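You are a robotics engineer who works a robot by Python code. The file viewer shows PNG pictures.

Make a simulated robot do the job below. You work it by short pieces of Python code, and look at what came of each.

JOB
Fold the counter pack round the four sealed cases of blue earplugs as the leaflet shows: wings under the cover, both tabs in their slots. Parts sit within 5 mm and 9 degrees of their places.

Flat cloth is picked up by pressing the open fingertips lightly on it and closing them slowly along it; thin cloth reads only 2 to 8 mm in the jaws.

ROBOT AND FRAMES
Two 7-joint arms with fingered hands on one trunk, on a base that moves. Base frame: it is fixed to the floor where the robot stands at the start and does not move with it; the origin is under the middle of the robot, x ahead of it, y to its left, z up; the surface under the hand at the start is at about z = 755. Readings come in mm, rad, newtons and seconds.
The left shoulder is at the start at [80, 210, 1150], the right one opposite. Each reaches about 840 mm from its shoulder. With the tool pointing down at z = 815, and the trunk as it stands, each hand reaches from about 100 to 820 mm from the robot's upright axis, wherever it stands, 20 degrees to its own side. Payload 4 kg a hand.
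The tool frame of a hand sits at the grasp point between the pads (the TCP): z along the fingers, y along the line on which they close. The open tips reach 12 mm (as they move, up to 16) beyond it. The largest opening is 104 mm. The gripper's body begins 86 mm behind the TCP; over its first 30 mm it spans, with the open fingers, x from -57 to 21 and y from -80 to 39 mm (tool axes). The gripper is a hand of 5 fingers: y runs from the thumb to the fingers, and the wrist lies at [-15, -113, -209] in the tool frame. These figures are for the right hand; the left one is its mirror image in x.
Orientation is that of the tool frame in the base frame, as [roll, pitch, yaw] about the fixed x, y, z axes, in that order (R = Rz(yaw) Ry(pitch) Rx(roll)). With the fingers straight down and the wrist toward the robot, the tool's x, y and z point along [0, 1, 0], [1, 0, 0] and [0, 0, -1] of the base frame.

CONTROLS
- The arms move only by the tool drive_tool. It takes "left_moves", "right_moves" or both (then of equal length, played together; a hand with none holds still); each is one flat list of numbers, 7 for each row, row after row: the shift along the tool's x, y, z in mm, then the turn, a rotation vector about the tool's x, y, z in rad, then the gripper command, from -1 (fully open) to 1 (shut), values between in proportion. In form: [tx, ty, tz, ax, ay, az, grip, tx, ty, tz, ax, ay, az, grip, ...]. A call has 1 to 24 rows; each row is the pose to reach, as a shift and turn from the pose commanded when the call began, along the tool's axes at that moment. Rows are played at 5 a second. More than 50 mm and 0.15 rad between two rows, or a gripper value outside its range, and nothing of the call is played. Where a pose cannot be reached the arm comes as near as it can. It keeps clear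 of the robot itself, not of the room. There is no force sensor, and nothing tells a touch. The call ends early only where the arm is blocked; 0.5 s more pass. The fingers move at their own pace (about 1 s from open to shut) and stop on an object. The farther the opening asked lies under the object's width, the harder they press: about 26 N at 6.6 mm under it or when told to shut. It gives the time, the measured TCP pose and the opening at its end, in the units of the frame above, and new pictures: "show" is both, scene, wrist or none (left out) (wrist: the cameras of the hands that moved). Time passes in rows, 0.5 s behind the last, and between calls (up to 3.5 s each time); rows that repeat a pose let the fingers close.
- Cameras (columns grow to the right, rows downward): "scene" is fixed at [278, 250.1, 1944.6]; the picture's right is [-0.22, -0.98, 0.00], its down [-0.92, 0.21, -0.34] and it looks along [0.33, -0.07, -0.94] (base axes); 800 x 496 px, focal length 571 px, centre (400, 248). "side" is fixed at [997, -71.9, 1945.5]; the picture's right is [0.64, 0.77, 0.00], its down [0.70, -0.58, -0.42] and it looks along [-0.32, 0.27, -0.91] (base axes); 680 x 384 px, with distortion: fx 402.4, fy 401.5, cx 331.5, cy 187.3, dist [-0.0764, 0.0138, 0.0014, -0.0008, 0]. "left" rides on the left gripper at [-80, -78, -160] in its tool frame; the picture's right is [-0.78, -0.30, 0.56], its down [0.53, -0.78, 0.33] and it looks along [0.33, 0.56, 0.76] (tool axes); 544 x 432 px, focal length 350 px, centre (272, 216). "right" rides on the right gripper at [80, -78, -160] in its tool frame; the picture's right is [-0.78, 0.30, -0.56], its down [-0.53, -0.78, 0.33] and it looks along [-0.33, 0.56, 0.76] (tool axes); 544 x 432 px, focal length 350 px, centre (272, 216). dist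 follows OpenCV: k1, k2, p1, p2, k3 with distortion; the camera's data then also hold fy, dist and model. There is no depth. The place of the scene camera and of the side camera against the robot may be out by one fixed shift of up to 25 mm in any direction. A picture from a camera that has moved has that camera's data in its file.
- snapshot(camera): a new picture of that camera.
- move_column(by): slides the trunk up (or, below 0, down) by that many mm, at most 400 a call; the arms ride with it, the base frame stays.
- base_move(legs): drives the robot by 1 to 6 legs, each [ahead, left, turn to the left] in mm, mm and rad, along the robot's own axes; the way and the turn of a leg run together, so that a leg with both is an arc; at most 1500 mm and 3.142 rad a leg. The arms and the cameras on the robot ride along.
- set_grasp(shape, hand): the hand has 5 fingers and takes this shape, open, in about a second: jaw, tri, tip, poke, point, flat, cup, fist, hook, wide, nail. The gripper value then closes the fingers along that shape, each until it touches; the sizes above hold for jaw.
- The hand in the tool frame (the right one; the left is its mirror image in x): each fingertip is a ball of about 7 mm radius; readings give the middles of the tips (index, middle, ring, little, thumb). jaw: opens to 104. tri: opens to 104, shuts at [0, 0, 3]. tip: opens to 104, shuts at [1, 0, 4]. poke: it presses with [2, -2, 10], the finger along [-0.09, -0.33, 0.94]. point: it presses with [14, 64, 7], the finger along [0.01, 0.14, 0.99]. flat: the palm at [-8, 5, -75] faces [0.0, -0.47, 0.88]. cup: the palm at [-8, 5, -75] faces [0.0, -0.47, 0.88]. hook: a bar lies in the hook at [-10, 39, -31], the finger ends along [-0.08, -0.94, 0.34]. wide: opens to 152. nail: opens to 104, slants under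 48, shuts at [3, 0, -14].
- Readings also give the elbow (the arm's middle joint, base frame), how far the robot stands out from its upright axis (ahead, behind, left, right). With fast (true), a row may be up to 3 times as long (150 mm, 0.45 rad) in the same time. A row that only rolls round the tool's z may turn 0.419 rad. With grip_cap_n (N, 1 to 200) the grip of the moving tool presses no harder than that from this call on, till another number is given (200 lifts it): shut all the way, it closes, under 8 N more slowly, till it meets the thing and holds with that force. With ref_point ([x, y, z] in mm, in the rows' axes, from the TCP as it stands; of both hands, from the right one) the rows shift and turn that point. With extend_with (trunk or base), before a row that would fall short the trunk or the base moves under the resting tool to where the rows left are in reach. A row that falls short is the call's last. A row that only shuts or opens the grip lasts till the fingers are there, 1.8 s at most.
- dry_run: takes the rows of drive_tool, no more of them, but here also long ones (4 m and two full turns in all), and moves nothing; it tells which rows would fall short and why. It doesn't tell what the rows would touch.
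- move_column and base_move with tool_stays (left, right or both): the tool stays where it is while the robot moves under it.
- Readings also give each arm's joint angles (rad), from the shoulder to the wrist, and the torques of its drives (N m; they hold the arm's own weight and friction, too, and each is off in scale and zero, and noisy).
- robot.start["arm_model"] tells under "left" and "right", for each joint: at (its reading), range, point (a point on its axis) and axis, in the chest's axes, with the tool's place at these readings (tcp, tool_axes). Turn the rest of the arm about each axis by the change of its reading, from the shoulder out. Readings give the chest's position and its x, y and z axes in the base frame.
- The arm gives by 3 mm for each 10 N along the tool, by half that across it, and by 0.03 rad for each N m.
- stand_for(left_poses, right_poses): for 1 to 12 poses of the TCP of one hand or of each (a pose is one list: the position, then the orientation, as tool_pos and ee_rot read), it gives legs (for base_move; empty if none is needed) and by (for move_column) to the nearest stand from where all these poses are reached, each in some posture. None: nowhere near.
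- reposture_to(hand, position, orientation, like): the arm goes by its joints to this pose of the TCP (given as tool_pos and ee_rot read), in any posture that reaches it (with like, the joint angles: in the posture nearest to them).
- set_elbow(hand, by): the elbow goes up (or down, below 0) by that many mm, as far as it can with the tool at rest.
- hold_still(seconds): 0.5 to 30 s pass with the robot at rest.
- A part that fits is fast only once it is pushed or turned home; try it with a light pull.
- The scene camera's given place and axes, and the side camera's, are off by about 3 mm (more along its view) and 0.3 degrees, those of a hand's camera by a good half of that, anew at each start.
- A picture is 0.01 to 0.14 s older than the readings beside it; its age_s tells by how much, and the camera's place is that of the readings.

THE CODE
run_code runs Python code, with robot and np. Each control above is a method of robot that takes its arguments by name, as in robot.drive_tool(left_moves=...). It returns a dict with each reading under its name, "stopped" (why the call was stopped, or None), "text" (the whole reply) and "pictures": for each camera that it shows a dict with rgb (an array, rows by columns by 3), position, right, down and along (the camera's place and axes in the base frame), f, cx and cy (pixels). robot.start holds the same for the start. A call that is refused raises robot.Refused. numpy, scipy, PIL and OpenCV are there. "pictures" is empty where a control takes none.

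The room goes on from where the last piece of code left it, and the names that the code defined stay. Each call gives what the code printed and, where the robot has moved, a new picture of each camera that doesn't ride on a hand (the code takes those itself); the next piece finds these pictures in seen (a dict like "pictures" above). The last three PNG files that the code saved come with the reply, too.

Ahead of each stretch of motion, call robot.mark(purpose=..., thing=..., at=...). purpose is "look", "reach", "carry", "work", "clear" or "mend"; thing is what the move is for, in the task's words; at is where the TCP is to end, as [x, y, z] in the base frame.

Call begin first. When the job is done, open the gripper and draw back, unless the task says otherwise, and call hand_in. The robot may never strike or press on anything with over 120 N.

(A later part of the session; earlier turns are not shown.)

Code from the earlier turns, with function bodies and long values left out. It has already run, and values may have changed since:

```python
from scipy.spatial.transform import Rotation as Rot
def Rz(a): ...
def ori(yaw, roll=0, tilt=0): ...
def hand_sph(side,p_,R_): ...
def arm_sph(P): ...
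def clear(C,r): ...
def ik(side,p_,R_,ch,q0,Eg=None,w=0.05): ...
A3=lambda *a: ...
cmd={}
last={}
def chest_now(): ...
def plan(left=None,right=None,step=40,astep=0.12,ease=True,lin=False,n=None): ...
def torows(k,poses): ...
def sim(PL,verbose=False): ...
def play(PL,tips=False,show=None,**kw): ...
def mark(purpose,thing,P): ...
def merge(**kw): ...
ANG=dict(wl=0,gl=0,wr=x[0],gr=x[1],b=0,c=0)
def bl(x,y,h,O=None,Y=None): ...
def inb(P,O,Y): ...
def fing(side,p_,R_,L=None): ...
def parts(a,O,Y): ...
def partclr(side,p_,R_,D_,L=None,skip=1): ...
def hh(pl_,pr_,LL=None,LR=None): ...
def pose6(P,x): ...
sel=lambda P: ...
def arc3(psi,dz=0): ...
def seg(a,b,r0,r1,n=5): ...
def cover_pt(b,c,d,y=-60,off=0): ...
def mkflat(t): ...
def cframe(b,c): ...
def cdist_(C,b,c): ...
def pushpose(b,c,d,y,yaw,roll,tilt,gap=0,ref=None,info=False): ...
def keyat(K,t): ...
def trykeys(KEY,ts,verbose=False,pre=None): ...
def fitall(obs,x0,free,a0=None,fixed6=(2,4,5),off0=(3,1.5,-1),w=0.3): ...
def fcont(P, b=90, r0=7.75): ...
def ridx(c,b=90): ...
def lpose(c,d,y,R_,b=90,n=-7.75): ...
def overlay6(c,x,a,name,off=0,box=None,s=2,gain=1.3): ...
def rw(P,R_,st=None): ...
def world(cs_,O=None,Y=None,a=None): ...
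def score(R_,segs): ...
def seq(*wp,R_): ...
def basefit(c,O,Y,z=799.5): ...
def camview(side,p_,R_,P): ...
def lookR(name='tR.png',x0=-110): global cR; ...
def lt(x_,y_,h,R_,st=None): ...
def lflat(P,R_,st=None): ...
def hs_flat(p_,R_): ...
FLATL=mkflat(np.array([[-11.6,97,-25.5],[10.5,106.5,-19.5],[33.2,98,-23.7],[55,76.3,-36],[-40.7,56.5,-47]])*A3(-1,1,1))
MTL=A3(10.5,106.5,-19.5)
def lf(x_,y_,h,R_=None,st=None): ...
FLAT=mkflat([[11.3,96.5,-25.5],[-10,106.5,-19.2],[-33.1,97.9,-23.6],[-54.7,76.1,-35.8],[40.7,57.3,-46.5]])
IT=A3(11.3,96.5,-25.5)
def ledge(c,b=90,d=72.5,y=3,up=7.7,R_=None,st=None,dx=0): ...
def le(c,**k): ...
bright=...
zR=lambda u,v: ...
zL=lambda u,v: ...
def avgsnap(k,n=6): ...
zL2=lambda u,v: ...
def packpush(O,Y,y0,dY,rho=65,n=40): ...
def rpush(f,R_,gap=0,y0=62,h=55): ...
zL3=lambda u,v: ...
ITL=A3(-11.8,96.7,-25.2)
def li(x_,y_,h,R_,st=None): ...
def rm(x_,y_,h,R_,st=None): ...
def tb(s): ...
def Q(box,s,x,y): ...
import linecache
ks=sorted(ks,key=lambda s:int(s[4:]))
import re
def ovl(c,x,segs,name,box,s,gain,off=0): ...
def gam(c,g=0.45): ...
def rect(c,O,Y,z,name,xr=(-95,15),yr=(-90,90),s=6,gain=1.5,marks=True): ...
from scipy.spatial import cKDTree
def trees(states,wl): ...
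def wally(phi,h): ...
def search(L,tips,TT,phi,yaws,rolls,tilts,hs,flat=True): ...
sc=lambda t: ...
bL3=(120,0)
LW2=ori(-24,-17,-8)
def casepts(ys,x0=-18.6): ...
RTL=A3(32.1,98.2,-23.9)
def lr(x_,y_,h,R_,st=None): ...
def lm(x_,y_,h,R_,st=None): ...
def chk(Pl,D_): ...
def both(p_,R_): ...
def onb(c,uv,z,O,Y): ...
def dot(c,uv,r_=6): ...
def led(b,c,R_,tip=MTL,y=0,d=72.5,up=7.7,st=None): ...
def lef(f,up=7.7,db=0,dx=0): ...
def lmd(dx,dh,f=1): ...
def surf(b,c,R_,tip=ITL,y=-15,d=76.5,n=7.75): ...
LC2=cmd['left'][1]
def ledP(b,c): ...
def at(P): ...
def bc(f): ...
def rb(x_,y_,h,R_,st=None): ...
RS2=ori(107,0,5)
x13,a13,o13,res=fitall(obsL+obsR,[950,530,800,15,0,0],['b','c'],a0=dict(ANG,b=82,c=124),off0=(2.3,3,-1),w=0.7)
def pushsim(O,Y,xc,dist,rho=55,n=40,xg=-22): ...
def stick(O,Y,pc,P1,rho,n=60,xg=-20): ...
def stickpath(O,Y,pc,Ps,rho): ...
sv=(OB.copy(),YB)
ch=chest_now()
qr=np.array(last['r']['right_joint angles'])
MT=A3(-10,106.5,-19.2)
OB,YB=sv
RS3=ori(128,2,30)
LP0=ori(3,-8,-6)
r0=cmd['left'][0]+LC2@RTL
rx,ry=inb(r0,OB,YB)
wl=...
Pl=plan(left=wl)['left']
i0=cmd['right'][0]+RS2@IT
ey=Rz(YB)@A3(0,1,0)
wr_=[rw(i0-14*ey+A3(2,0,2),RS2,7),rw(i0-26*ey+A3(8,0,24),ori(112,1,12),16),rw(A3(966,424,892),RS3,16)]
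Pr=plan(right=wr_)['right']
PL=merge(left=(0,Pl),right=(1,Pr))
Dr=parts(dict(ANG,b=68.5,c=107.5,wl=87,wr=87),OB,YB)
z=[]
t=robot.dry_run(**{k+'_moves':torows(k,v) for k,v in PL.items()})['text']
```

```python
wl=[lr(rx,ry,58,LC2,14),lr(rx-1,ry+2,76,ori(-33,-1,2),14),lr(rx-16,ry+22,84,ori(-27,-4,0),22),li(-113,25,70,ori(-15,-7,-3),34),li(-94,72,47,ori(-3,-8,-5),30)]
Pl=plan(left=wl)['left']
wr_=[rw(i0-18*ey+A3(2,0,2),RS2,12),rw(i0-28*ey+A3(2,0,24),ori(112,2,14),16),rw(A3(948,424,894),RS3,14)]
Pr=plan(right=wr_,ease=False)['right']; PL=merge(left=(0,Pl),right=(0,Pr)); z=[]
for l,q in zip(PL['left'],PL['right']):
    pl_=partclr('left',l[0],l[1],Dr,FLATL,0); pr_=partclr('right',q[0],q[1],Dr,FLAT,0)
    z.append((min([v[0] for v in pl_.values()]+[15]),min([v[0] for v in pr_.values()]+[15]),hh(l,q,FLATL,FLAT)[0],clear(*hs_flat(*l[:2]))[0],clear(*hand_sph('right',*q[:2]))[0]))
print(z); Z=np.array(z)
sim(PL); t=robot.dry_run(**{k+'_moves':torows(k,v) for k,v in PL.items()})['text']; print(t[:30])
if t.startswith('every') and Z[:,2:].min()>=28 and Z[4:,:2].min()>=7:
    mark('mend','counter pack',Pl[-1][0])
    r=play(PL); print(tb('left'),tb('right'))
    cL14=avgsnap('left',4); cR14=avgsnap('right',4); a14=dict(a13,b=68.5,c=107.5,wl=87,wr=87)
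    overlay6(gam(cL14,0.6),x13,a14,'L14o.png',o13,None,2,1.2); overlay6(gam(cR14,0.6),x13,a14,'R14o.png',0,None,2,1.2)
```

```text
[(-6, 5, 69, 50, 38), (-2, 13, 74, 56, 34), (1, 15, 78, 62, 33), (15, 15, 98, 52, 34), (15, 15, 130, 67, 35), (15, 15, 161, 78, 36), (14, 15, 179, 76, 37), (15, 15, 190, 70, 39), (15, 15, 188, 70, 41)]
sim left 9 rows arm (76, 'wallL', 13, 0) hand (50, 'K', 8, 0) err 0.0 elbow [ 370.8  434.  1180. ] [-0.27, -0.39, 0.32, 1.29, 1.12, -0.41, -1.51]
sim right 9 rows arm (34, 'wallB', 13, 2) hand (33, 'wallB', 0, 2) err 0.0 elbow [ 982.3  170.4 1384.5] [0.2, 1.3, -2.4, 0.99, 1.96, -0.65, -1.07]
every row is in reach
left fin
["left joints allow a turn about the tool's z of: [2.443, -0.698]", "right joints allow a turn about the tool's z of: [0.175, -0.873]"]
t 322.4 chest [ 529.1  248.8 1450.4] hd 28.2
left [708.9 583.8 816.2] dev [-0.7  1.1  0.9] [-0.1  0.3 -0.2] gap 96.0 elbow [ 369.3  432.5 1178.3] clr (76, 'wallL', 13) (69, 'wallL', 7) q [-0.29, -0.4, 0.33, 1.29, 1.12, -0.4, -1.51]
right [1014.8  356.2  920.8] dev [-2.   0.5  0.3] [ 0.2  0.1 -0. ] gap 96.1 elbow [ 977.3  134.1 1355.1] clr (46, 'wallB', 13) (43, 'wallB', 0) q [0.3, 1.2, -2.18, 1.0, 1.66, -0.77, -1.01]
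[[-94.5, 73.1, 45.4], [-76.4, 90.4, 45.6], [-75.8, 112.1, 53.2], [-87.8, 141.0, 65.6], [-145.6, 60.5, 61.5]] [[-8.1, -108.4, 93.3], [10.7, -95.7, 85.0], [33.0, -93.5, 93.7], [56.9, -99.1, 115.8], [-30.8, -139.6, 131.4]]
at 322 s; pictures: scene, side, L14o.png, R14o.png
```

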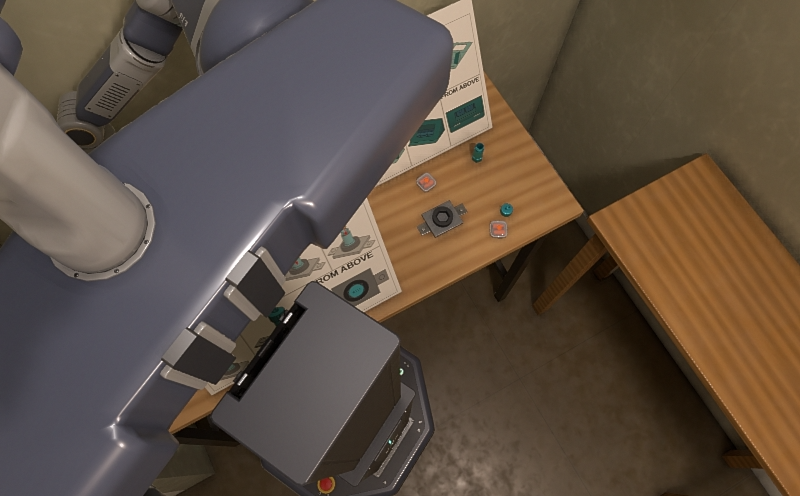

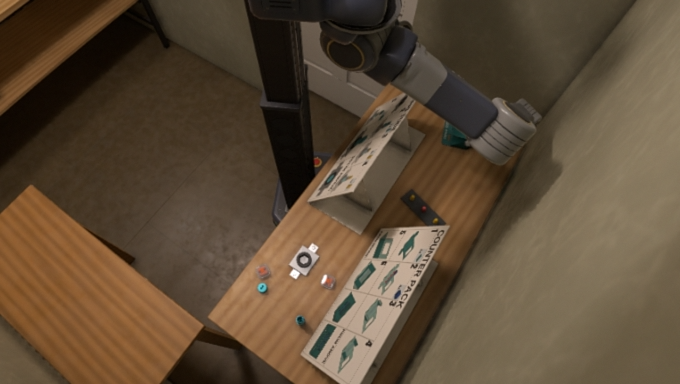

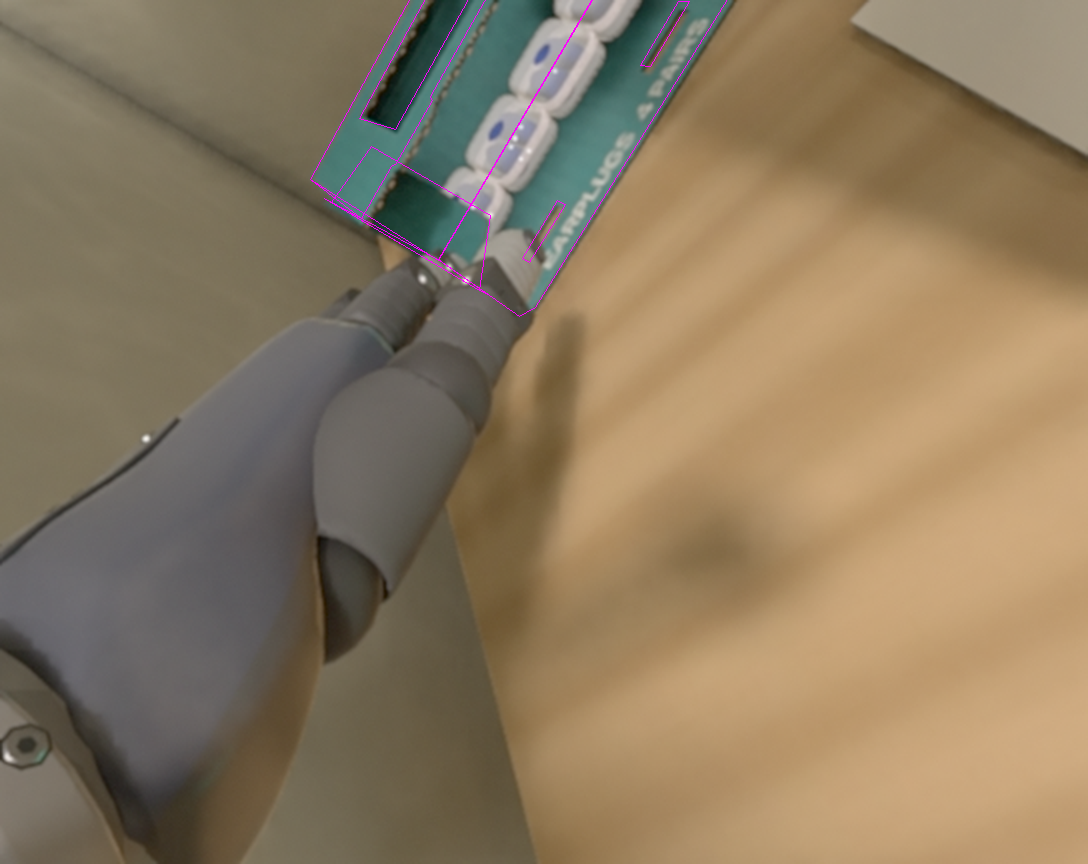

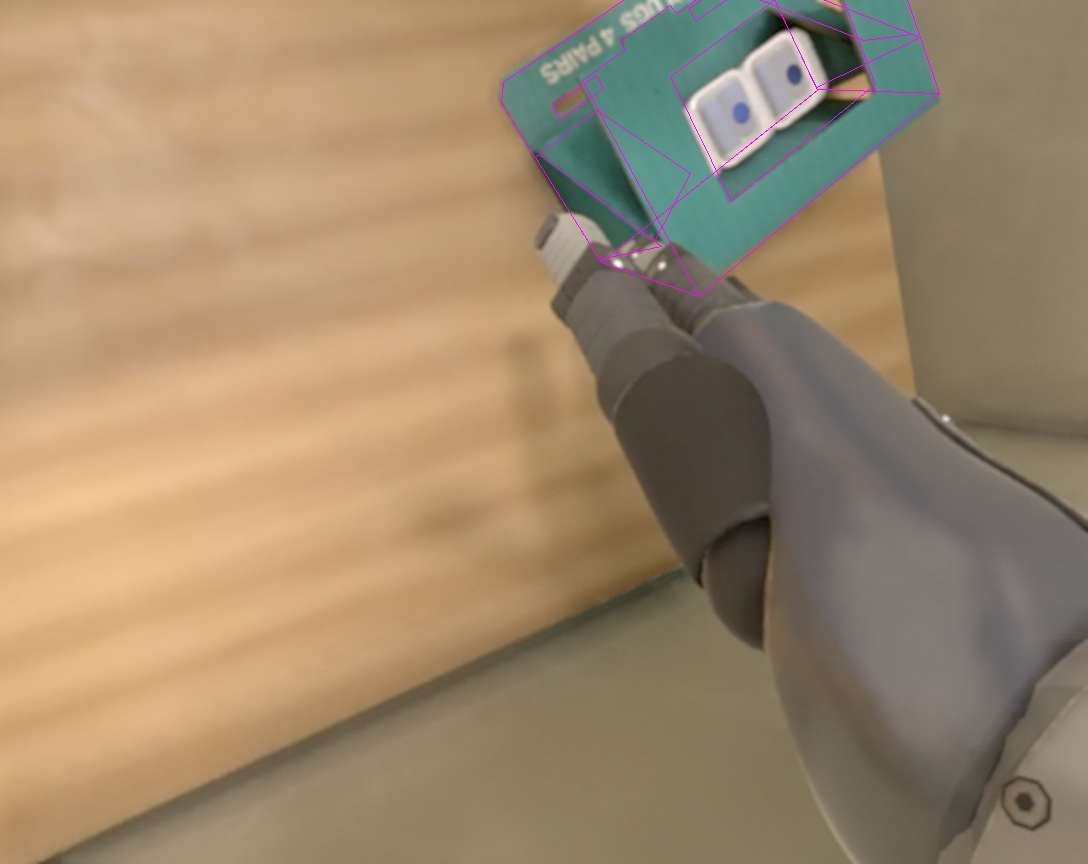

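```python
rect(cL14,x13[:2]+o13[:2],x13[3],810,'rc14.png',gain=1.2)
def lT(u,v,h,R_,st=None): return (A3(u,v,800+h)-R_@ITL,R_,-1.0)+((st,) if st else ())
c0_=bl(-9,84,26)
wp=[li(-58,94,31,ori(3,-7,-6),24),li(-22,95,27,ori(4,-7,-6),20),li(-10,88,26,LP0,9),lT(c0_[0]+4,c0_[1]-4,26,ori(2,-9,-6),5),lT(911,578,26,ori(-9,-14,-6),10),lT(917,566,26,ori(-13,-15,-6),8)]
Pl=plan(left=wp)['left']; chk(Pl[:7],Dr); print([both(*w[:2]) for w in Pl])
for rho in (50,65,83): print(stickpath(OB,YB,(-9,84),((911,578),(917,566)),rho))
sim({'left':Pl}); t=robot.dry_run(left_moves=torows('left',Pl))['text']; print(t[:30])
if t.startswith('every') and min(clear(*hs_flat(*w[:2]))[0] for w in Pl)>25:
    mark('mend','counter pack',lT(924,526,26,LW2)[0])
    r=play({'left':Pl})
    cL15=avgsnap('left',4); cR15=avgsnap('right',4); xp=A3(933,483,800,8,0,0)
    overlay6(gam(cL15,0.6),xp,a14,'L15o.png',o13,(120,0,440,240),3.6,1.2); bright(gam(cR15,0.6),'R15.png',(180,0,500,240),3.6,1.2)
```

```text
[-61. 102.  37.] {} (58, 'wallL', 7) 193
[-44. 112.  30.] {} (47, 'wallL', 7) 196
[-24. 115.  27.] {'wl': (15, 0), 'gl': (15, 0)} (38, 'wallL', 7) 192
[ -6. 114.  25.] {'wl': (12, 0), 'gl': (13, 0)} (33, 'wallL', 7) 182
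[  4. 109.  24.] {'wl': (7, 0), 'gl': (10, 2), 'c': (13, 56), 'cases': (15, 0)} (34, 'wallL', 7) 175
[  8. 103.  25.] {'wl': (2, 0), 'gl': (6, 3), 'b': (13, 0), 'c': (11, 56), 'cases': (10, 0)} (37, 'wallL', 7) 169
[11. 97. 25.] {'wl': (-4, 0), 'gl': (0, 3), 'b': (9, 0), 'c': (10, 56), 'cases': (6, 0)} (38, 'K', 8) 163
[[63, 58], [54, 47], [50, 38], [48, 33], [46, 34], [43, 37], [38, 41], [39, 44], [41, 48], [45, 51], [46, 53], [46, 55]]
(array([930., 482.]), np.float64(2.5))
(array([934., 483.]), np.float64(5.8))
(array([939., 484.]), np.float64(9.0))
sim left 12 rows arm (55, 'wallL', 13, 3) hand (33, 'wallL', 7, 3) err 0.0 elbow [ 477.6  459.  1150.7] [-0.29, -0.01, 0.37, 0.94, 1.06, -0.41, -1.76]
every row is in reach
left fin
["left joints allow a turn about the tool's z of: [2.443, -2.793]"]
t 325.3 chest [ 530.3  248.7 1450.9] hd 28.2
left [830.  603.4 794.4] dev [ 0.6 -1.2 -0.3] [-0.2 -0.1 -0. ] gap 96.0 elbow [ 475.8  459.8 1154.8] clr (57, 'wallL', 13) (46, 'K', 8) q [-0.3, -0.02, 0.38, 0.94, 1.08, -0.41, -1.77]
at 325 s; pictures: scene, side, rc14.png, L15o.png, R15.png
```

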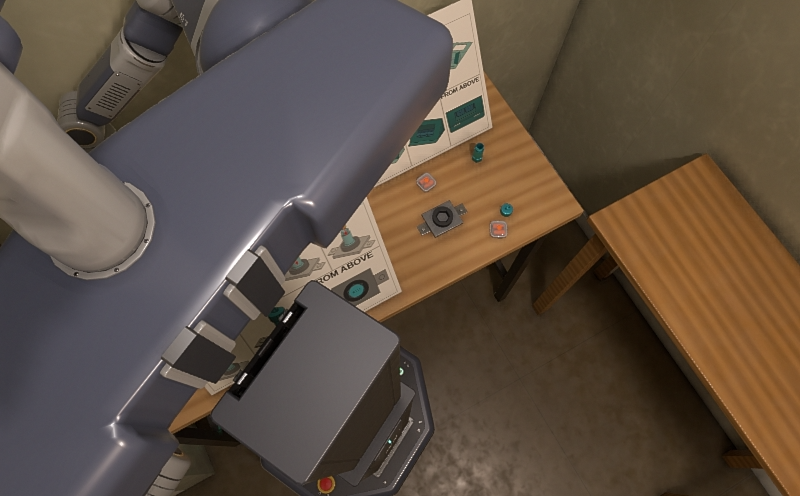

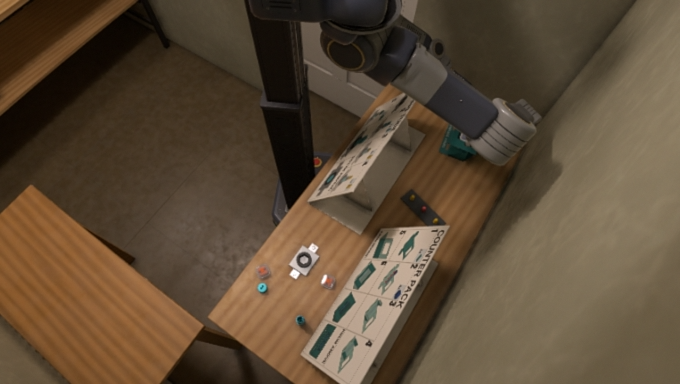

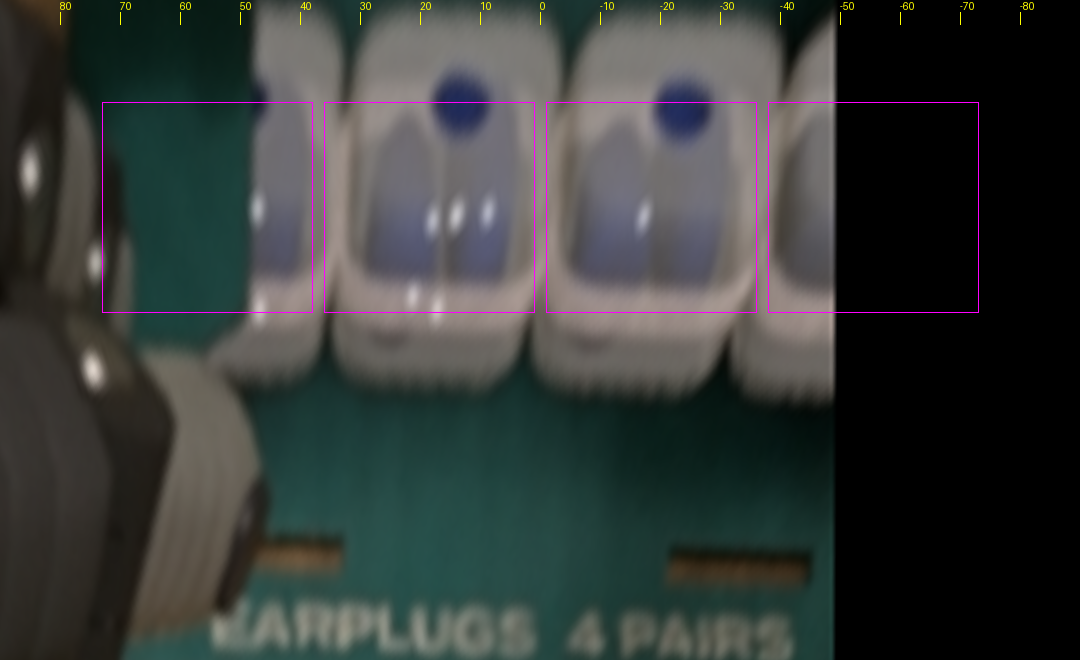

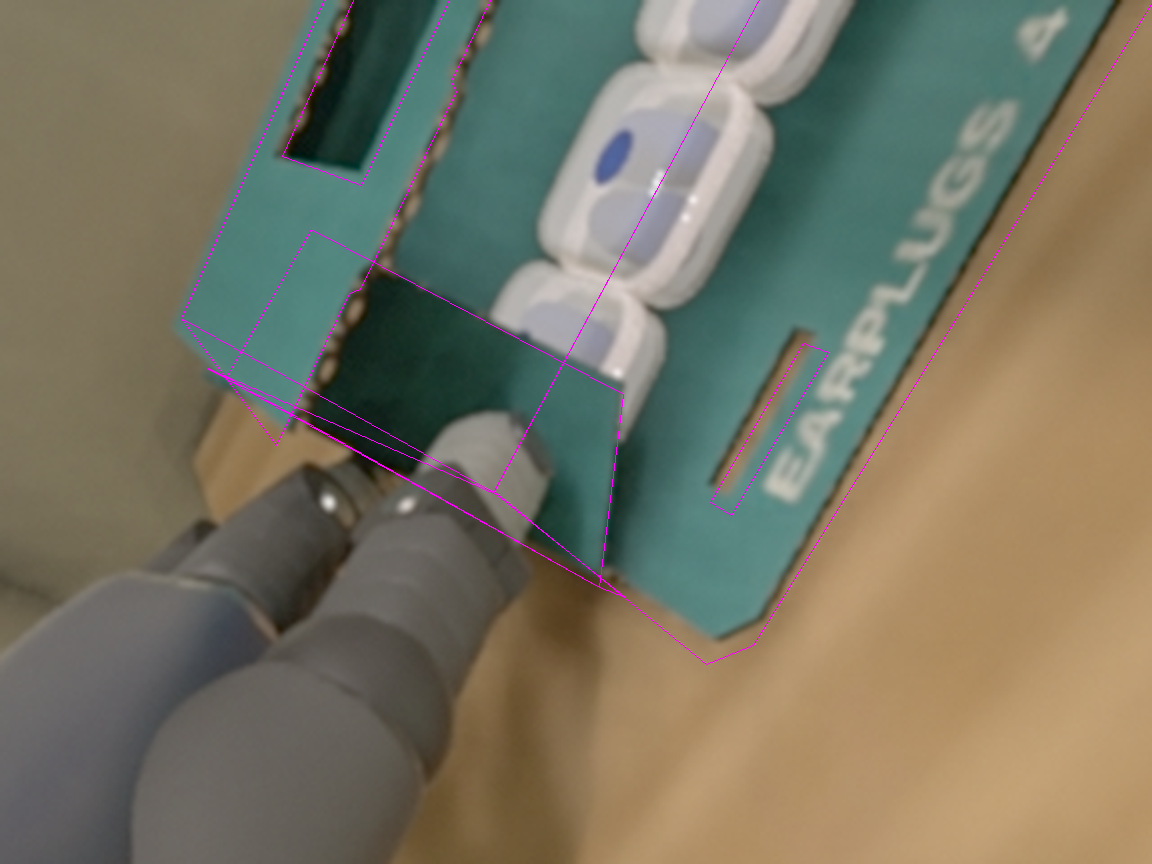

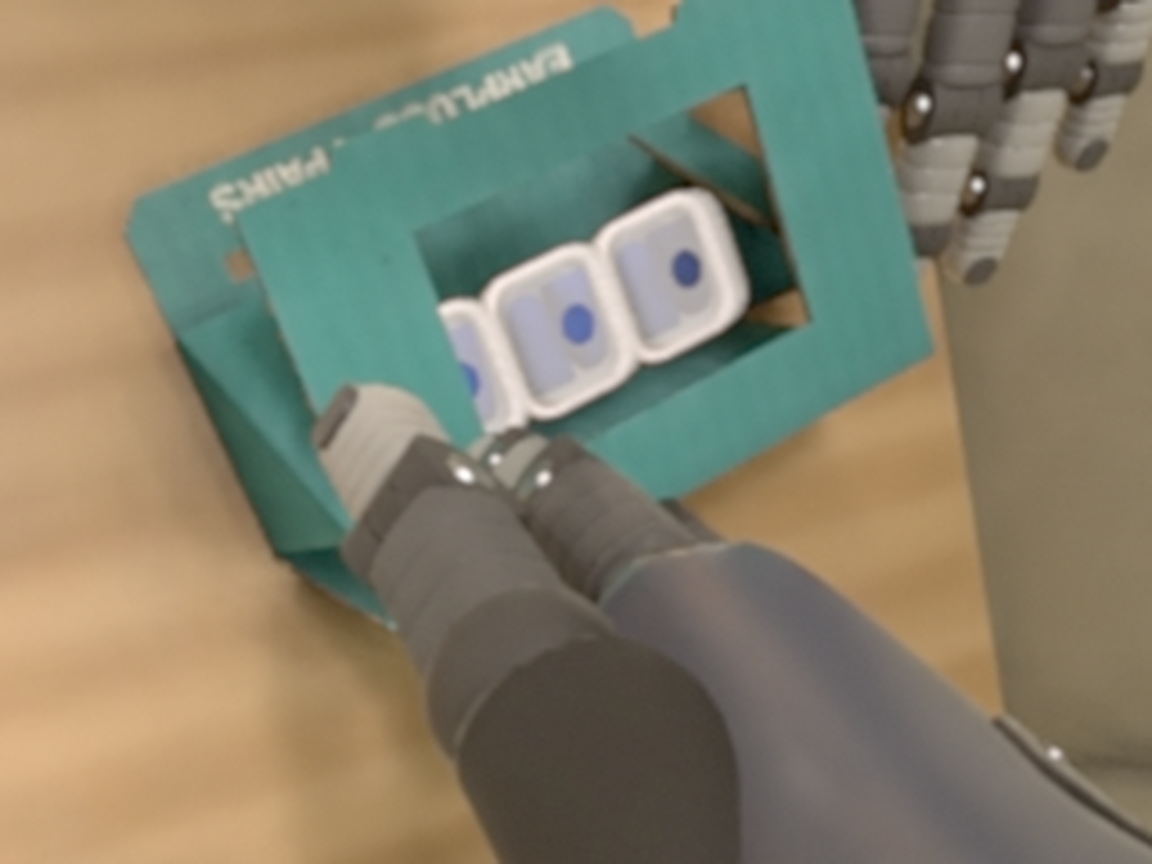

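```python
b15=(180,0)
obsR=[('R',cR15,k,Q(b15,3.6,*v)) for k,v in dict(tL=(934,353),cR=(239,208),wnL=(809,323),wfL=(746,84),wfR=(415,233),bFR1=(134,200),bFR2=(124,236),bFL1=(604,6),bFL2=(628,15),hR=(277,556),lnear=(629,136)).items()]
obsL=[('L',cL15,k,Q(bL3,3.6,*v)) for k,v in dict(tL=(174,329),cL=(285,434),wnL=(277,155),wfL=(360,171),bFL1=(760,618),bFL2=(716,638),ltop=(205,375),lnear=(622,382),sLfl=(731,498),sLbl=(711,485),sLbr=(795,327),sLfr=(816,334)).items()]
x15,a15,o15,res=fitall(obsL+obsR,[934,483,800,8,0,0],['b','c','wl','gl'],a0=a14,off0=(2.3,3,-1),w=0.7); print(x15,a15,o15,res)
rect(cR15,x15[:2],x15[3],814,'rc15.png',xr=(-55,15),yr=(-40,80),s=9,gain=1.0)
rect(cL15,x15[:2]+o15[:2],x15[3],810+o15[2],'rc15L.png',gain=1.2)
for uv in ((686,269),(578,324),(466,380)): print(onb(cR15,Q(b15,3.6,*uv),817,x15[:2],x15[3]))
overlay6(gam(cR15,0.6),x15,a15,'R15o.png',0,(180,0,500,240),3.6,1.2)
OB=x15[:2].copy(); YB=x15[3]; print(tb('left')[0])
```

```text
[939.3 485.7 800.   10.9   0.    0. ] {'wl': 86.5, 'gl': 76.8, 'wr': 87, 'gr': 71, 'b': 68.6, 'c': 107.3} [2.1 1.8 0.5] [1.  2.9 2.4 0.7 0.5 1.3 0.2 0.7 0.4 0.6 0.3 1.5 0.8 1.  1.5 1.  1.2 0.5 0.3 1.  1.7 0.2 0.1]
[-17.9  51.2]
[-17.7  16. ]
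[-17.8 -18.2]
[-6.6, 82.2, 24.0]
at 325 s; pictures: rc15.png, rc15L.png, R15o.png
```

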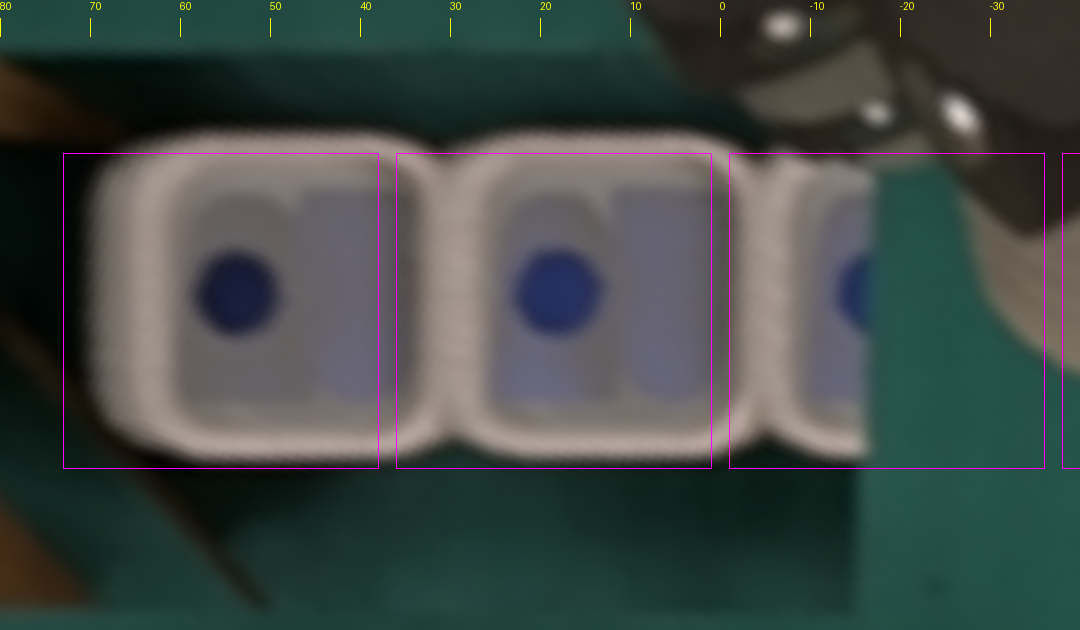

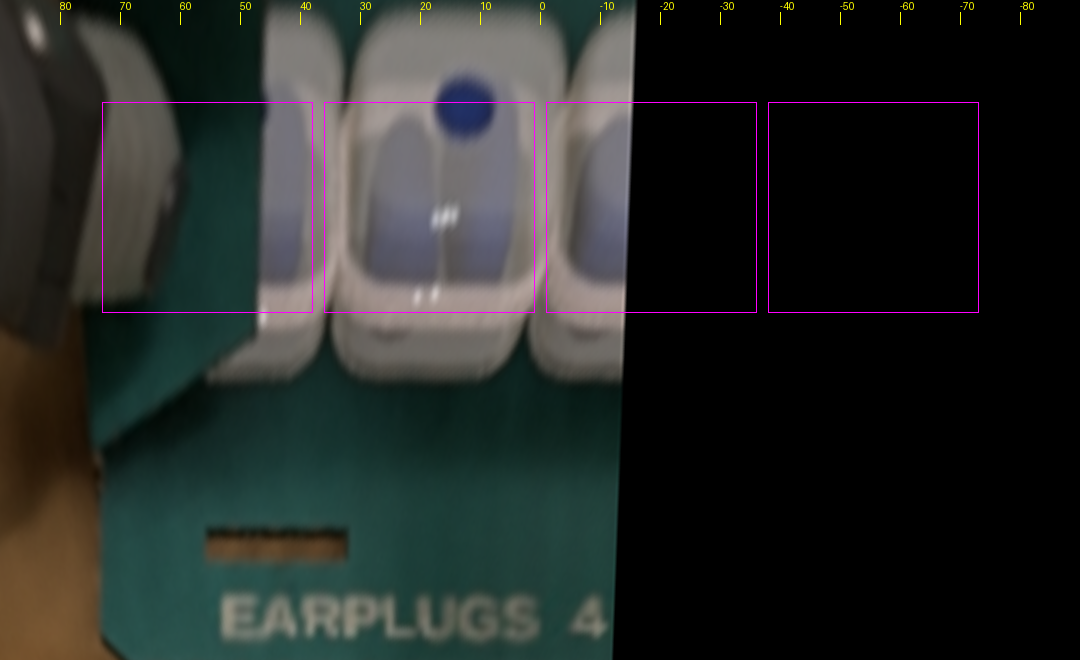

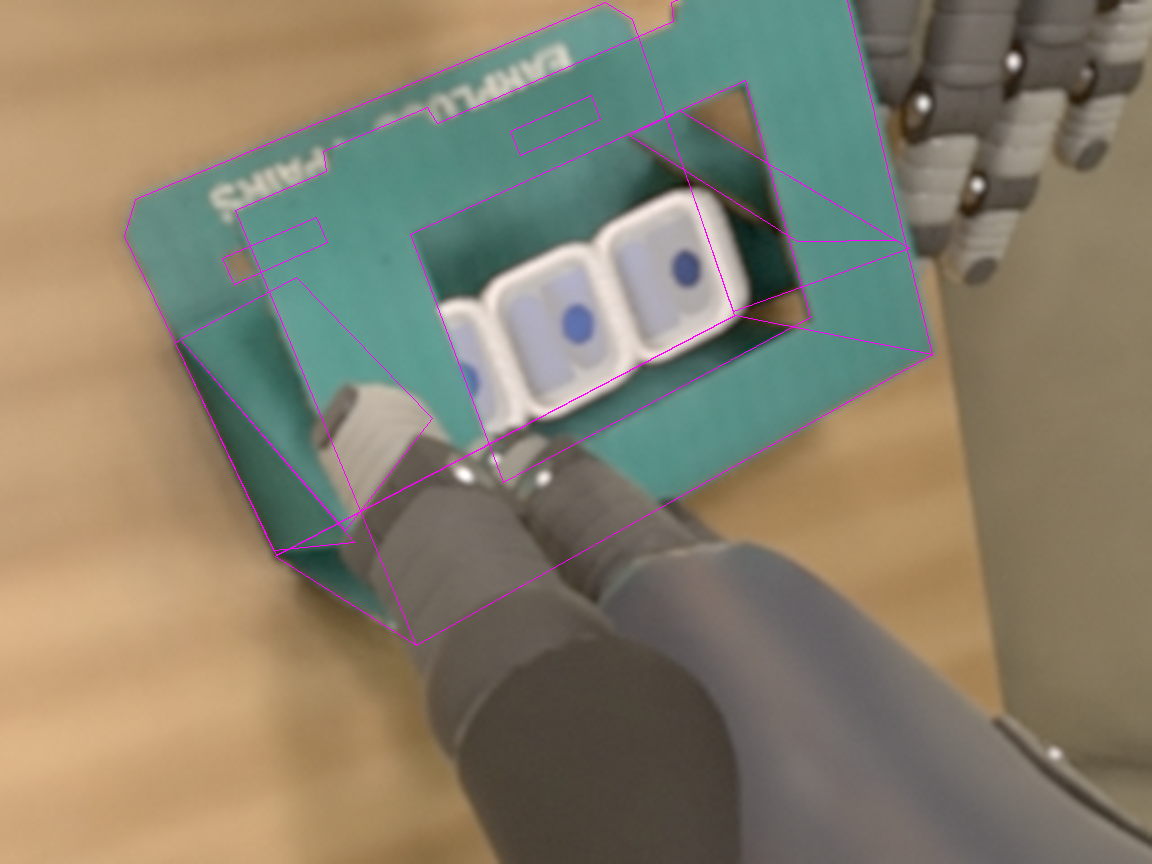

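```python
n_=0
for k in ks:
    for l in linecache.cache[k][2]:
        if re.search(r"\b(OB|O0|OL|YB|Y0)\b[^=\n]{0,8}=\s*(A3|np\.array|\(|-?\d)",l) and n_<14: print(k,l.strip()[:150]); n_+=1
sv=(OB.copy(),YB); ch=chest_now(); q0=np.array(last['r']['left_joint angles'])
for O_,Y_ in ((A3(944,450),6),(A3(941,450),10)):
  OB,YB=O_,Y_
  D_=parts(dict(a15),OB,YB); Tall=cKDTree(np.vstack([D_[k] for k in ('wl','gl','wr','gr','b','c')])); Tc=cKDTree(casepts((51.4,16.7,-18,-52.7),-18.2)); out=[]
  for nm,tip,i0 in (('mid',MTL,14),('ring',RTL,28)):
    for yaw in range(-44,-5,4):
      for roll in range(-10,21,5):
        for tilt in range(-20,11,5):
            R_=ori(yaw,roll,tilt); p_=bl(-40.3,1.5,10.7)-R_@tip; C,rr=fing('left',p_,R_,FLATL)
            dt=(C[:,2]-rr-800); dt[i0]=9; dt=dt.min()
            dk=np.delete(Tc.query(C)[0]-rr,[i0,i0+1]).min(); da=(Tall.query(C)[0]-rr-0.75).min()
            if min(dt,dk,da)<1.5: continue
            out.append((nm,yaw,roll,tilt,round(float(dt),1),round(float(dk),1),round(float(da),1),both(p_,R_)))
  out.sort(key=lambda t:-min(t[4]*8,t[5]*8,t[6]*8,*t[7])); print(O_,Y_,len(out)); [print('  ',t) for t in out[:4]]
  ST=[(68,107),(80,121),(90,134.3)]; TC=[cKDTree(parts(dict(ANG,b=b_,c=c_),OB,YB)['c']) for b_,c_ in ST]; out=[]
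  for yaw in range(-36,-5,4):
    for roll in range(-8,9,4):
      for tilt in range(-10,11,5):
        R_=ori(yaw,roll,tilt); dm=99; hc=99
        for (b_,c_),T_ in zip(ST,TC):
            p_=ledP(b_,c_)+Rz(YB)@A3(-2,0,7.3)-R_@MTL; C,rr=fing('left',p_,R_,FLATL); d=T_.query(C)[0]-rr-0.75
            dm=min(dm,np.delete(d,range(14,28)).min(),(C[:,2]-rr-800).min(),(Tc.query(C)[0]-rr).min()); hc=min(hc,*both(p_,R_))
        out.append((yaw,roll,tilt,round(float(dm),1),hc))
  out.sort(key=lambda t:-min(t[3]*7,t[4])); print('  close',out[:6])
  Dall=[parts(dict(ANG,b=b_,c=c_),OB,YB) for b_,c_ in ((76,115),(90,134.3))]; TB=[cKDTree(np.vstack([D[k] for k in ('b','c','wr','gr')])) for D in Dall]; out=[]
  for yaw in range(118,147,7):
    for roll in range(-6,19,6):
      for tilt in (30,36,42):
        R_=ori(yaw,roll,tilt); dm=99; hc=(99,)
        for T_,b_ in zip(TB,(76,90)):
            x_=55/np.tan(np.radians(b_))+7.75/np.sin(np.radians(b_)); p_=bl(x_,0,55)-R_@IT; C,rr=fing('right',p_,R_,FLAT); d=T_.query(C)[0]-rr-0.75; dm=min(dm,d[2:].min()); hc=min(hc,clear(*hand_sph('right',p_,R_)))
        out.append((yaw,roll,tilt,round(float(dm),1),hc[0]))
  out.sort(key=lambda t:-min(t[3]*12,t[4])); print('  back',out[:6])
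OB,YB=sv
```

```text
code66 OB=A3(942.8,439.5); YB=0.75
code68 bpR=fitblank(R31,OB,YB,z=800,sel=front); bpL=fitblank(L27,A3(944,441),YB,z=796,sel=front); print(bpR,bpL)
code69 bpR=fitblank(R32,bpR[0],YB,z=800,sel=front); fR=(bpR[0],bpR[1],800); print(bpR)
code71 bpR=fitblank(R33,OB,YB,z=800,sel=front); fR=(bpR[0],bpR[1],800)
code77 OB=A3(943.7,440.3); YB=0.85
code80 OL=A3(945.2,441.6); YL=1.15
code84 OL=A3(945.3,442.0); YL=1.05
code87 OB=A3(943.5,440.3); YB=1.1
code88 OB=A3(944.2,441.2); YB=1.3; OL=A3(945.0,443.3); YL=1.35
code89 TP['left']=A3(-2,-0.1,2.8); OL=A3(945.0,443.6); YL=1.45
code94 OL=A3(946.0,443.8); YL=1.35; OB=A3(944.0,441.5); YB=1.2
code97 OB=A3(944.2,441.5); YB=1.15; TP['right']=A3(2.9,-0.5,2.8)
code99 OB=A3(945.0,441.6)
code100 OB=A3(944.5,442)
[944. 450.] 6 26
   ('ring', -24, 15, -20, 1.6, 2.4, 2.1, [13, 69])
   ('ring', -32, 10, 5, 2.4, 2.0, 2.3, [0, 88])
   ('ring', -28, 15, 5, 4.3, 3.1, 1.9, [-1, 85])
   ('ring', -24, 10, -20, 3.7, 1.9, 2.4, [-1, 83])
  close [(-36, 0, -5, 4.3, 32), (-36, -4, -10, 4.5, 30), (-32, 4, -5, 4.1, 27), (-36, -4, -5, 5.0, 26), (-36, 0, 0, 5.0, 26), (-32, 0, -10, 4.4, 25)]
  back [(146, -6, 42, 3.2, 40), (146, 6, 36, 3.0, 40), (139, -6, 42, 2.9, 38), (146, 0, 42, 2.8, 52), (146, 18, 30, 2.8, 37), (132, -6, 42, 2.7, 37)]
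[941. 450.] 10 18
   ('ring', -20, 15, -20, 1.6, 2.4, 2.1, [-4, 88])
   ('ring', -24, 5, -10, 2.7, 2.9, 1.7, [-9, 110])
   ('ring', -24, 5, -5, 1.9, 3.0, 3.3, [-9, 115])
   ('ring', -20, 10, -10, 4.6, 1.8, 2.0, [-9, 110])
  close [(-36, -4, -5, 4.7, 24), (-36, -4, -10, 3.3, 28), (-36, 0, 0, 3.2, 24), (-36, -8, -10, 3.9, 21), (-32, 0, -10, 2.9, 23), (-32, 4, 0, 2.8, 20)]
  back [(146, -6, 42, 3.1, 43), (139, -6, 42, 2.8, 41), (139, 0, 36, 2.8, 34), (146, 6, 36, 2.8, 43), (146, 0, 36, 3.2, 32), (146, 0, 42, 2.6, 55)]
at 325 s; pictures: none, as the robot has not moved
```

```python
sv=(OB.copy(),YB); qr=np.array(last['r']['right_joint angles'])
print([stickpath(OB,YB,(-6.6,83),Ps,90) for Ps in (((925,556),),((928,555),),((930,552),))])
for O_,Y_ in ((A3(943,475),7),):
  OB,YB=O_,Y_
  D_=parts(dict(a15),OB,YB); Tall=cKDTree(np.vstack([D_[k] for k in ('wl','gl','wr','gr','b','c')])); Tc=cKDTree(casepts((51.4,16.7,-18,-52.7),-18.2)); out=[]
  for yaw in range(-36,-15,2):
      for roll in range(0,25,3):
        for tilt in range(-20,11,5):
            R_=ori(yaw,roll,tilt); p_=bl(-40.3,1.0,10.7)-R_@RTL; C,rr=fing('left',p_,R_,FLATL)
            dt=(C[:,2]-rr-800); dt[28]=9; dt=dt.min()
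            dk=np.delete(Tc.query(C)[0]-rr,[28,29]).min(); da=(Tall.query(C)[0]-rr-0.75).min()
            if min(dt,dk,da)<1.5: continue
            out.append((yaw,roll,tilt,round(float(dt),1),round(float(dk),1),round(float(da),1),both(p_,R_)))
  out.sort(key=lambda t:-min(t[3]*12,t[4]*12,t[5]*12,*t[6])); print(O_,Y_,len(out)); [print('  ',t) for t in out[:8]]
  ST=[(68,107),(80,121),(90,134.3)]; TC=[cKDTree(parts(dict(ANG,b=b_,c=c_),OB,YB)['c']) for b_,c_ in ST]; out=[]
  for yaw in range(-36,-5,4):
    for roll in range(-8,13,4):
      for tilt in range(-15,11,5):
        R_=ori(yaw,roll,tilt); dm=99; hc=99
        for (b_,c_),T_ in zip(ST,TC):
            p_=ledP(b_,c_)+Rz(YB)@A3(-2,0,7.3)-R_@MTL; C,rr=fing('left',p_,R_,FLATL); d=T_.query(C)[0]-rr-0.75
            dm=min(dm,np.delete(d,range(14,28)).min(),(C[:,2]-rr-800).min(),(Tc.query(C)[0]-rr).min()); hc=min(hc,*both(p_,R_))
        out.append((yaw,roll,tilt,round(float(dm),1),hc))
  out.sort(key=lambda t:-min(t[3]*7,t[4])); print('  close',out[:8])
  Dall=[parts(dict(ANG,b=b_,c=c_),OB,YB) for b_,c_ in ((76,115),(90,134.3))]; TB=[cKDTree(np.vstack([D[k] for k in ('b','c','wr','gr')])) for D in Dall]; out=[]
  for yaw in range(125,147,7):
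    for roll in range(-6,13,6):
      for tilt in (30,36,42):
        R_=ori(yaw,roll,tilt); dm=99; hc=(99,); L_=[]
        for T_,b_ in zip(TB,(76,90)):
            x_=55/np.tan(np.radians(b_))+7.75/np.sin(np.radians(b_)); p_=bl(x_,0,55)-R_@IT; C,rr=fing('right',p_,R_,FLAT); d=T_.query(C)[0]-rr-0.75; dm=min(dm,d[2:].min()); hc=min(hc,clear(*hand_sph('right',p_,R_))); L_.append((p_,R_,-1.0))
        out.append((yaw,roll,tilt,round(float(dm),1),hc[0],L_))
  out.sort(key=lambda t:-min(t[3]*12,t[4]))
  for t in out[:6]: print('  back',t[:5],robot.dry_run(right_moves=torows('right',t[5]))['text'][:60].split('\n')[0])
OB,YB=sv
```

```text
[(array([944., 475.]), np.float64(8.4)), (array([945., 474.]), np.float64(7.5)), (array([946., 470.]), np.float64(6.8))]
[943. 475.] 7 60
   (-30, 9, 0, 2.7, 2.5, 2.1, [23, 64])
   (-24, 12, -20, 2.9, 2.5, 1.9, [28, 54])
   (-30, 6, -5, 2.3, 3.2, 1.8, [23, 65])
   (-28, 15, 5, 4.3, 2.7, 1.8, [22, 61])
   (-22, 15, -15, 3.6, 1.8, 1.8, [25, 57])
   (-30, 12, 5, 3.2, 2.0, 2.3, [21, 64])
   (-22, 12, -20, 2.9, 1.7, 3.2, [20, 62])
   (-32, 6, 0, 1.6, 2.1, 2.5, [23, 66])
  close [(-36, -4, 0, 5.6, 41), (-32, 0, -5, 5.5, 41), (-36, -4, -5, 5.1, 47), (-32, 0, 0, 6.0, 35), (-32, 4, 5, 5.2, 35), (-36, 0, 5, 4.9, 40), (-32, 4, 0, 4.9, 43), (-36, -4, 5, 6.1, 34)]
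  back (146, -6, 42, 3.2, 41) every row is in reach
  back (139, -6, 42, 2.9, 39) every row is in reach
  back (146, 6, 36, 2.9, 41) every row is in reach
  back (146, 0, 42, 2.7, 53) every row is in reach
  back (139, 0, 36, 3.0, 32) every row is in reach
  back (132, -6, 42, 2.6, 38) every row is in reach
at 325 s; pictures: scene, side
```

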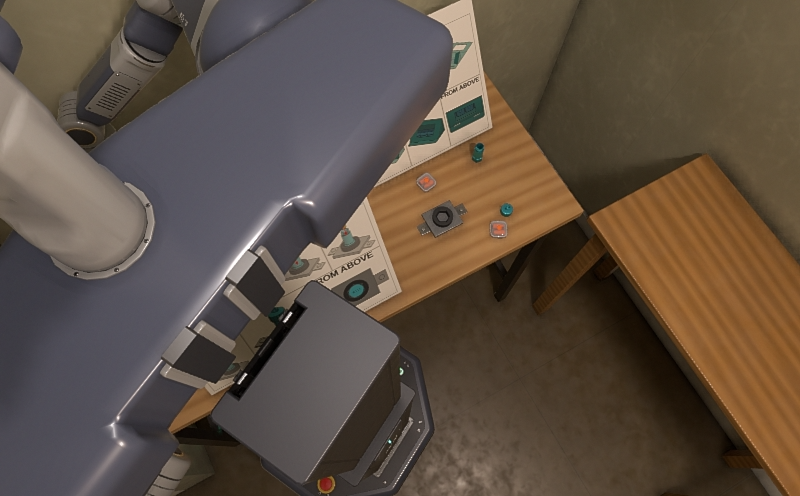

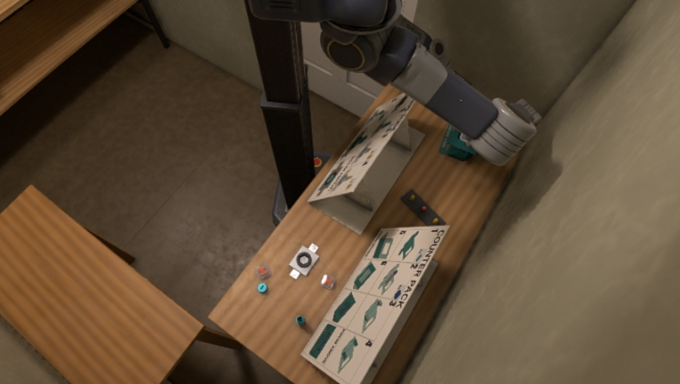

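```python
LN2=ori(-29,11,-7); LP1=ori(-15,-16,-6)
push=plan(left=[lT(927,557,26,LP1,4)])['left']
sv=(OB.copy(),YB); cs=cmd['left']; OB=A3(944.5,476); YB=8.0
cmd['left']=push[-1][:2]
wp=[li(-12,91,27,LP1,7),lm(-36,108,29,ori(-11,-13,-7),22),lm(-66,86,28,ori(-11,-9,-8),24),lm(-78,52,25,ori(-15,-4,-8),28),lm(-79,16,21,ori(-21,2,-8),28),lr(-66,1,17,ori(-27,9,-7),20),lr(-57,-0.8,13.5,LN2,7)]
rnd=plan(left=wp)['left']; cmd['left']=cs
D_=parts(dict(a15),OB,YB); D_['cases']=casepts((51.4,16.7,-18,-52.7),-18.2); chk(rnd,D_)
Pl=push+rnd; sim({'left':Pl}); t=robot.dry_run(left_moves=torows('left',Pl))['text']; print(t[:30],len(push))
zz=[min([v[0] for k,v in partclr('left',w[0],w[1],D_,FLATL,0).items() if k!='base']+[15]) for w in rnd]
if t.startswith('every') and min(clear(*hs_flat(*w[:2]))[0] for w in Pl)>24 and min(zz[2:])>=7:
    mark('mend','counter pack',push[-1][0]); r=play({'left':push})
    mark('reach','cases of blue earplugs',rnd[-1][0]); r=play({'left':rnd}); print(tb('left'))
    cL16=avgsnap('left',4); cR16=avgsnap('right',4); xp=A3(*OB,800,YB,0,0)
    overlay6(gam(cL16,0.6),xp,a15,'L16o.png',o15,(0,20,320,280),3.6,1.2); overlay6(gam(cR16,0.6),xp,a15,'R16o.png',0,(180,0,500,240),3.6,1.2)
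```

```text
[ 11. 105.  29.] {'wl': (4, 0), 'gl': (8, 2), 'b': (13, 0), 'c': (14, 56), 'cases': (15, 0)} (49, 'K', 8) 123
[  6. 109.  29.] {'wl': (8, 0), 'gl': (11, 2)} (50, 'K', 8) 127
[-12. 111.  29.] {'wl': (10, 0), 'gl': (10, 0)} (43, 'K', 8) 133
[-37. 108.  29.] {'wl': (14, 0), 'gl': (14, 0)} (35, 'K', 8) 138
[-60.  94.  28.] {} (34, 'K', 8) 139
[-74.  64.  26.] {} (36, 'K', 8) 130
[-80.  32.  23.] {} (40, 'K', 8) 116
[-78.   2.  19.] {'base': (12, 14)} (37, 'K', 8) 103
[-72. -21.  17.] {'base': (10, 28)} (31, 'K', 8) 94
[-68. -25.  16.] {'gl': (14, 42), 'base': (8, 28)} (32, 'K', 8) 90
[-64. -23.  14.] {'gl': (10, 42), 'base': (6, 28), 'cases': (15, 28)} (35, 'K', 8) 90
sim left 15 rows arm (53, 'wallL', 13, 5) hand (31, 'K', 8, 12) err 0.0 elbow [ 493.5  461.2 1150.5] [-0.31, 0.04, 0.42, 0.84, 1.0, -0.94, -1.71]
every row is in reach
left fin 4
["left joints allow a turn about the tool's z of: [2.269, -2.618]"]
t 326.6 chest [ 530.5  248.8 1450.9] hd 28.2
left [839.1 597.1 795.2] dev [-1.9 -1.9  0.2] [-0.2  0.1  0.2] gap 96.0 elbow [ 480.8  457.8 1150.1] clr (62, 'wallL', 13) (43, 'K', 8) q [-0.31, 0.0, 0.36, 0.93, 1.06, -0.4, -1.77]
["left joints allow a turn about the tool's z of: [1.047, -0.524]"]
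t 329.0 chest [ 530.5  248.8 1450.9] hd 28.2
left [787.9 483.6 785.7] dev [0.6 1.7 1.4] [-0.2  0.  -0.1] gap 96.0 elbow [ 492.5  461.6 1151.7] clr (55, 'wallL', 13) (37, 'K', 8) q [-0.32, 0.03, 0.44, 0.84, 1.0, -0.95, -1.71]
[[-84.7, -32.2, 22.5], [-63.3, -21.2, 15.6], [-56.4, 0.7, 15.9], [-58.9, 34.1, 19.7], [-133.8, -25.4, 46.2]]
at 329 s; pictures: scene, side, L16o.png, R16o.png
```

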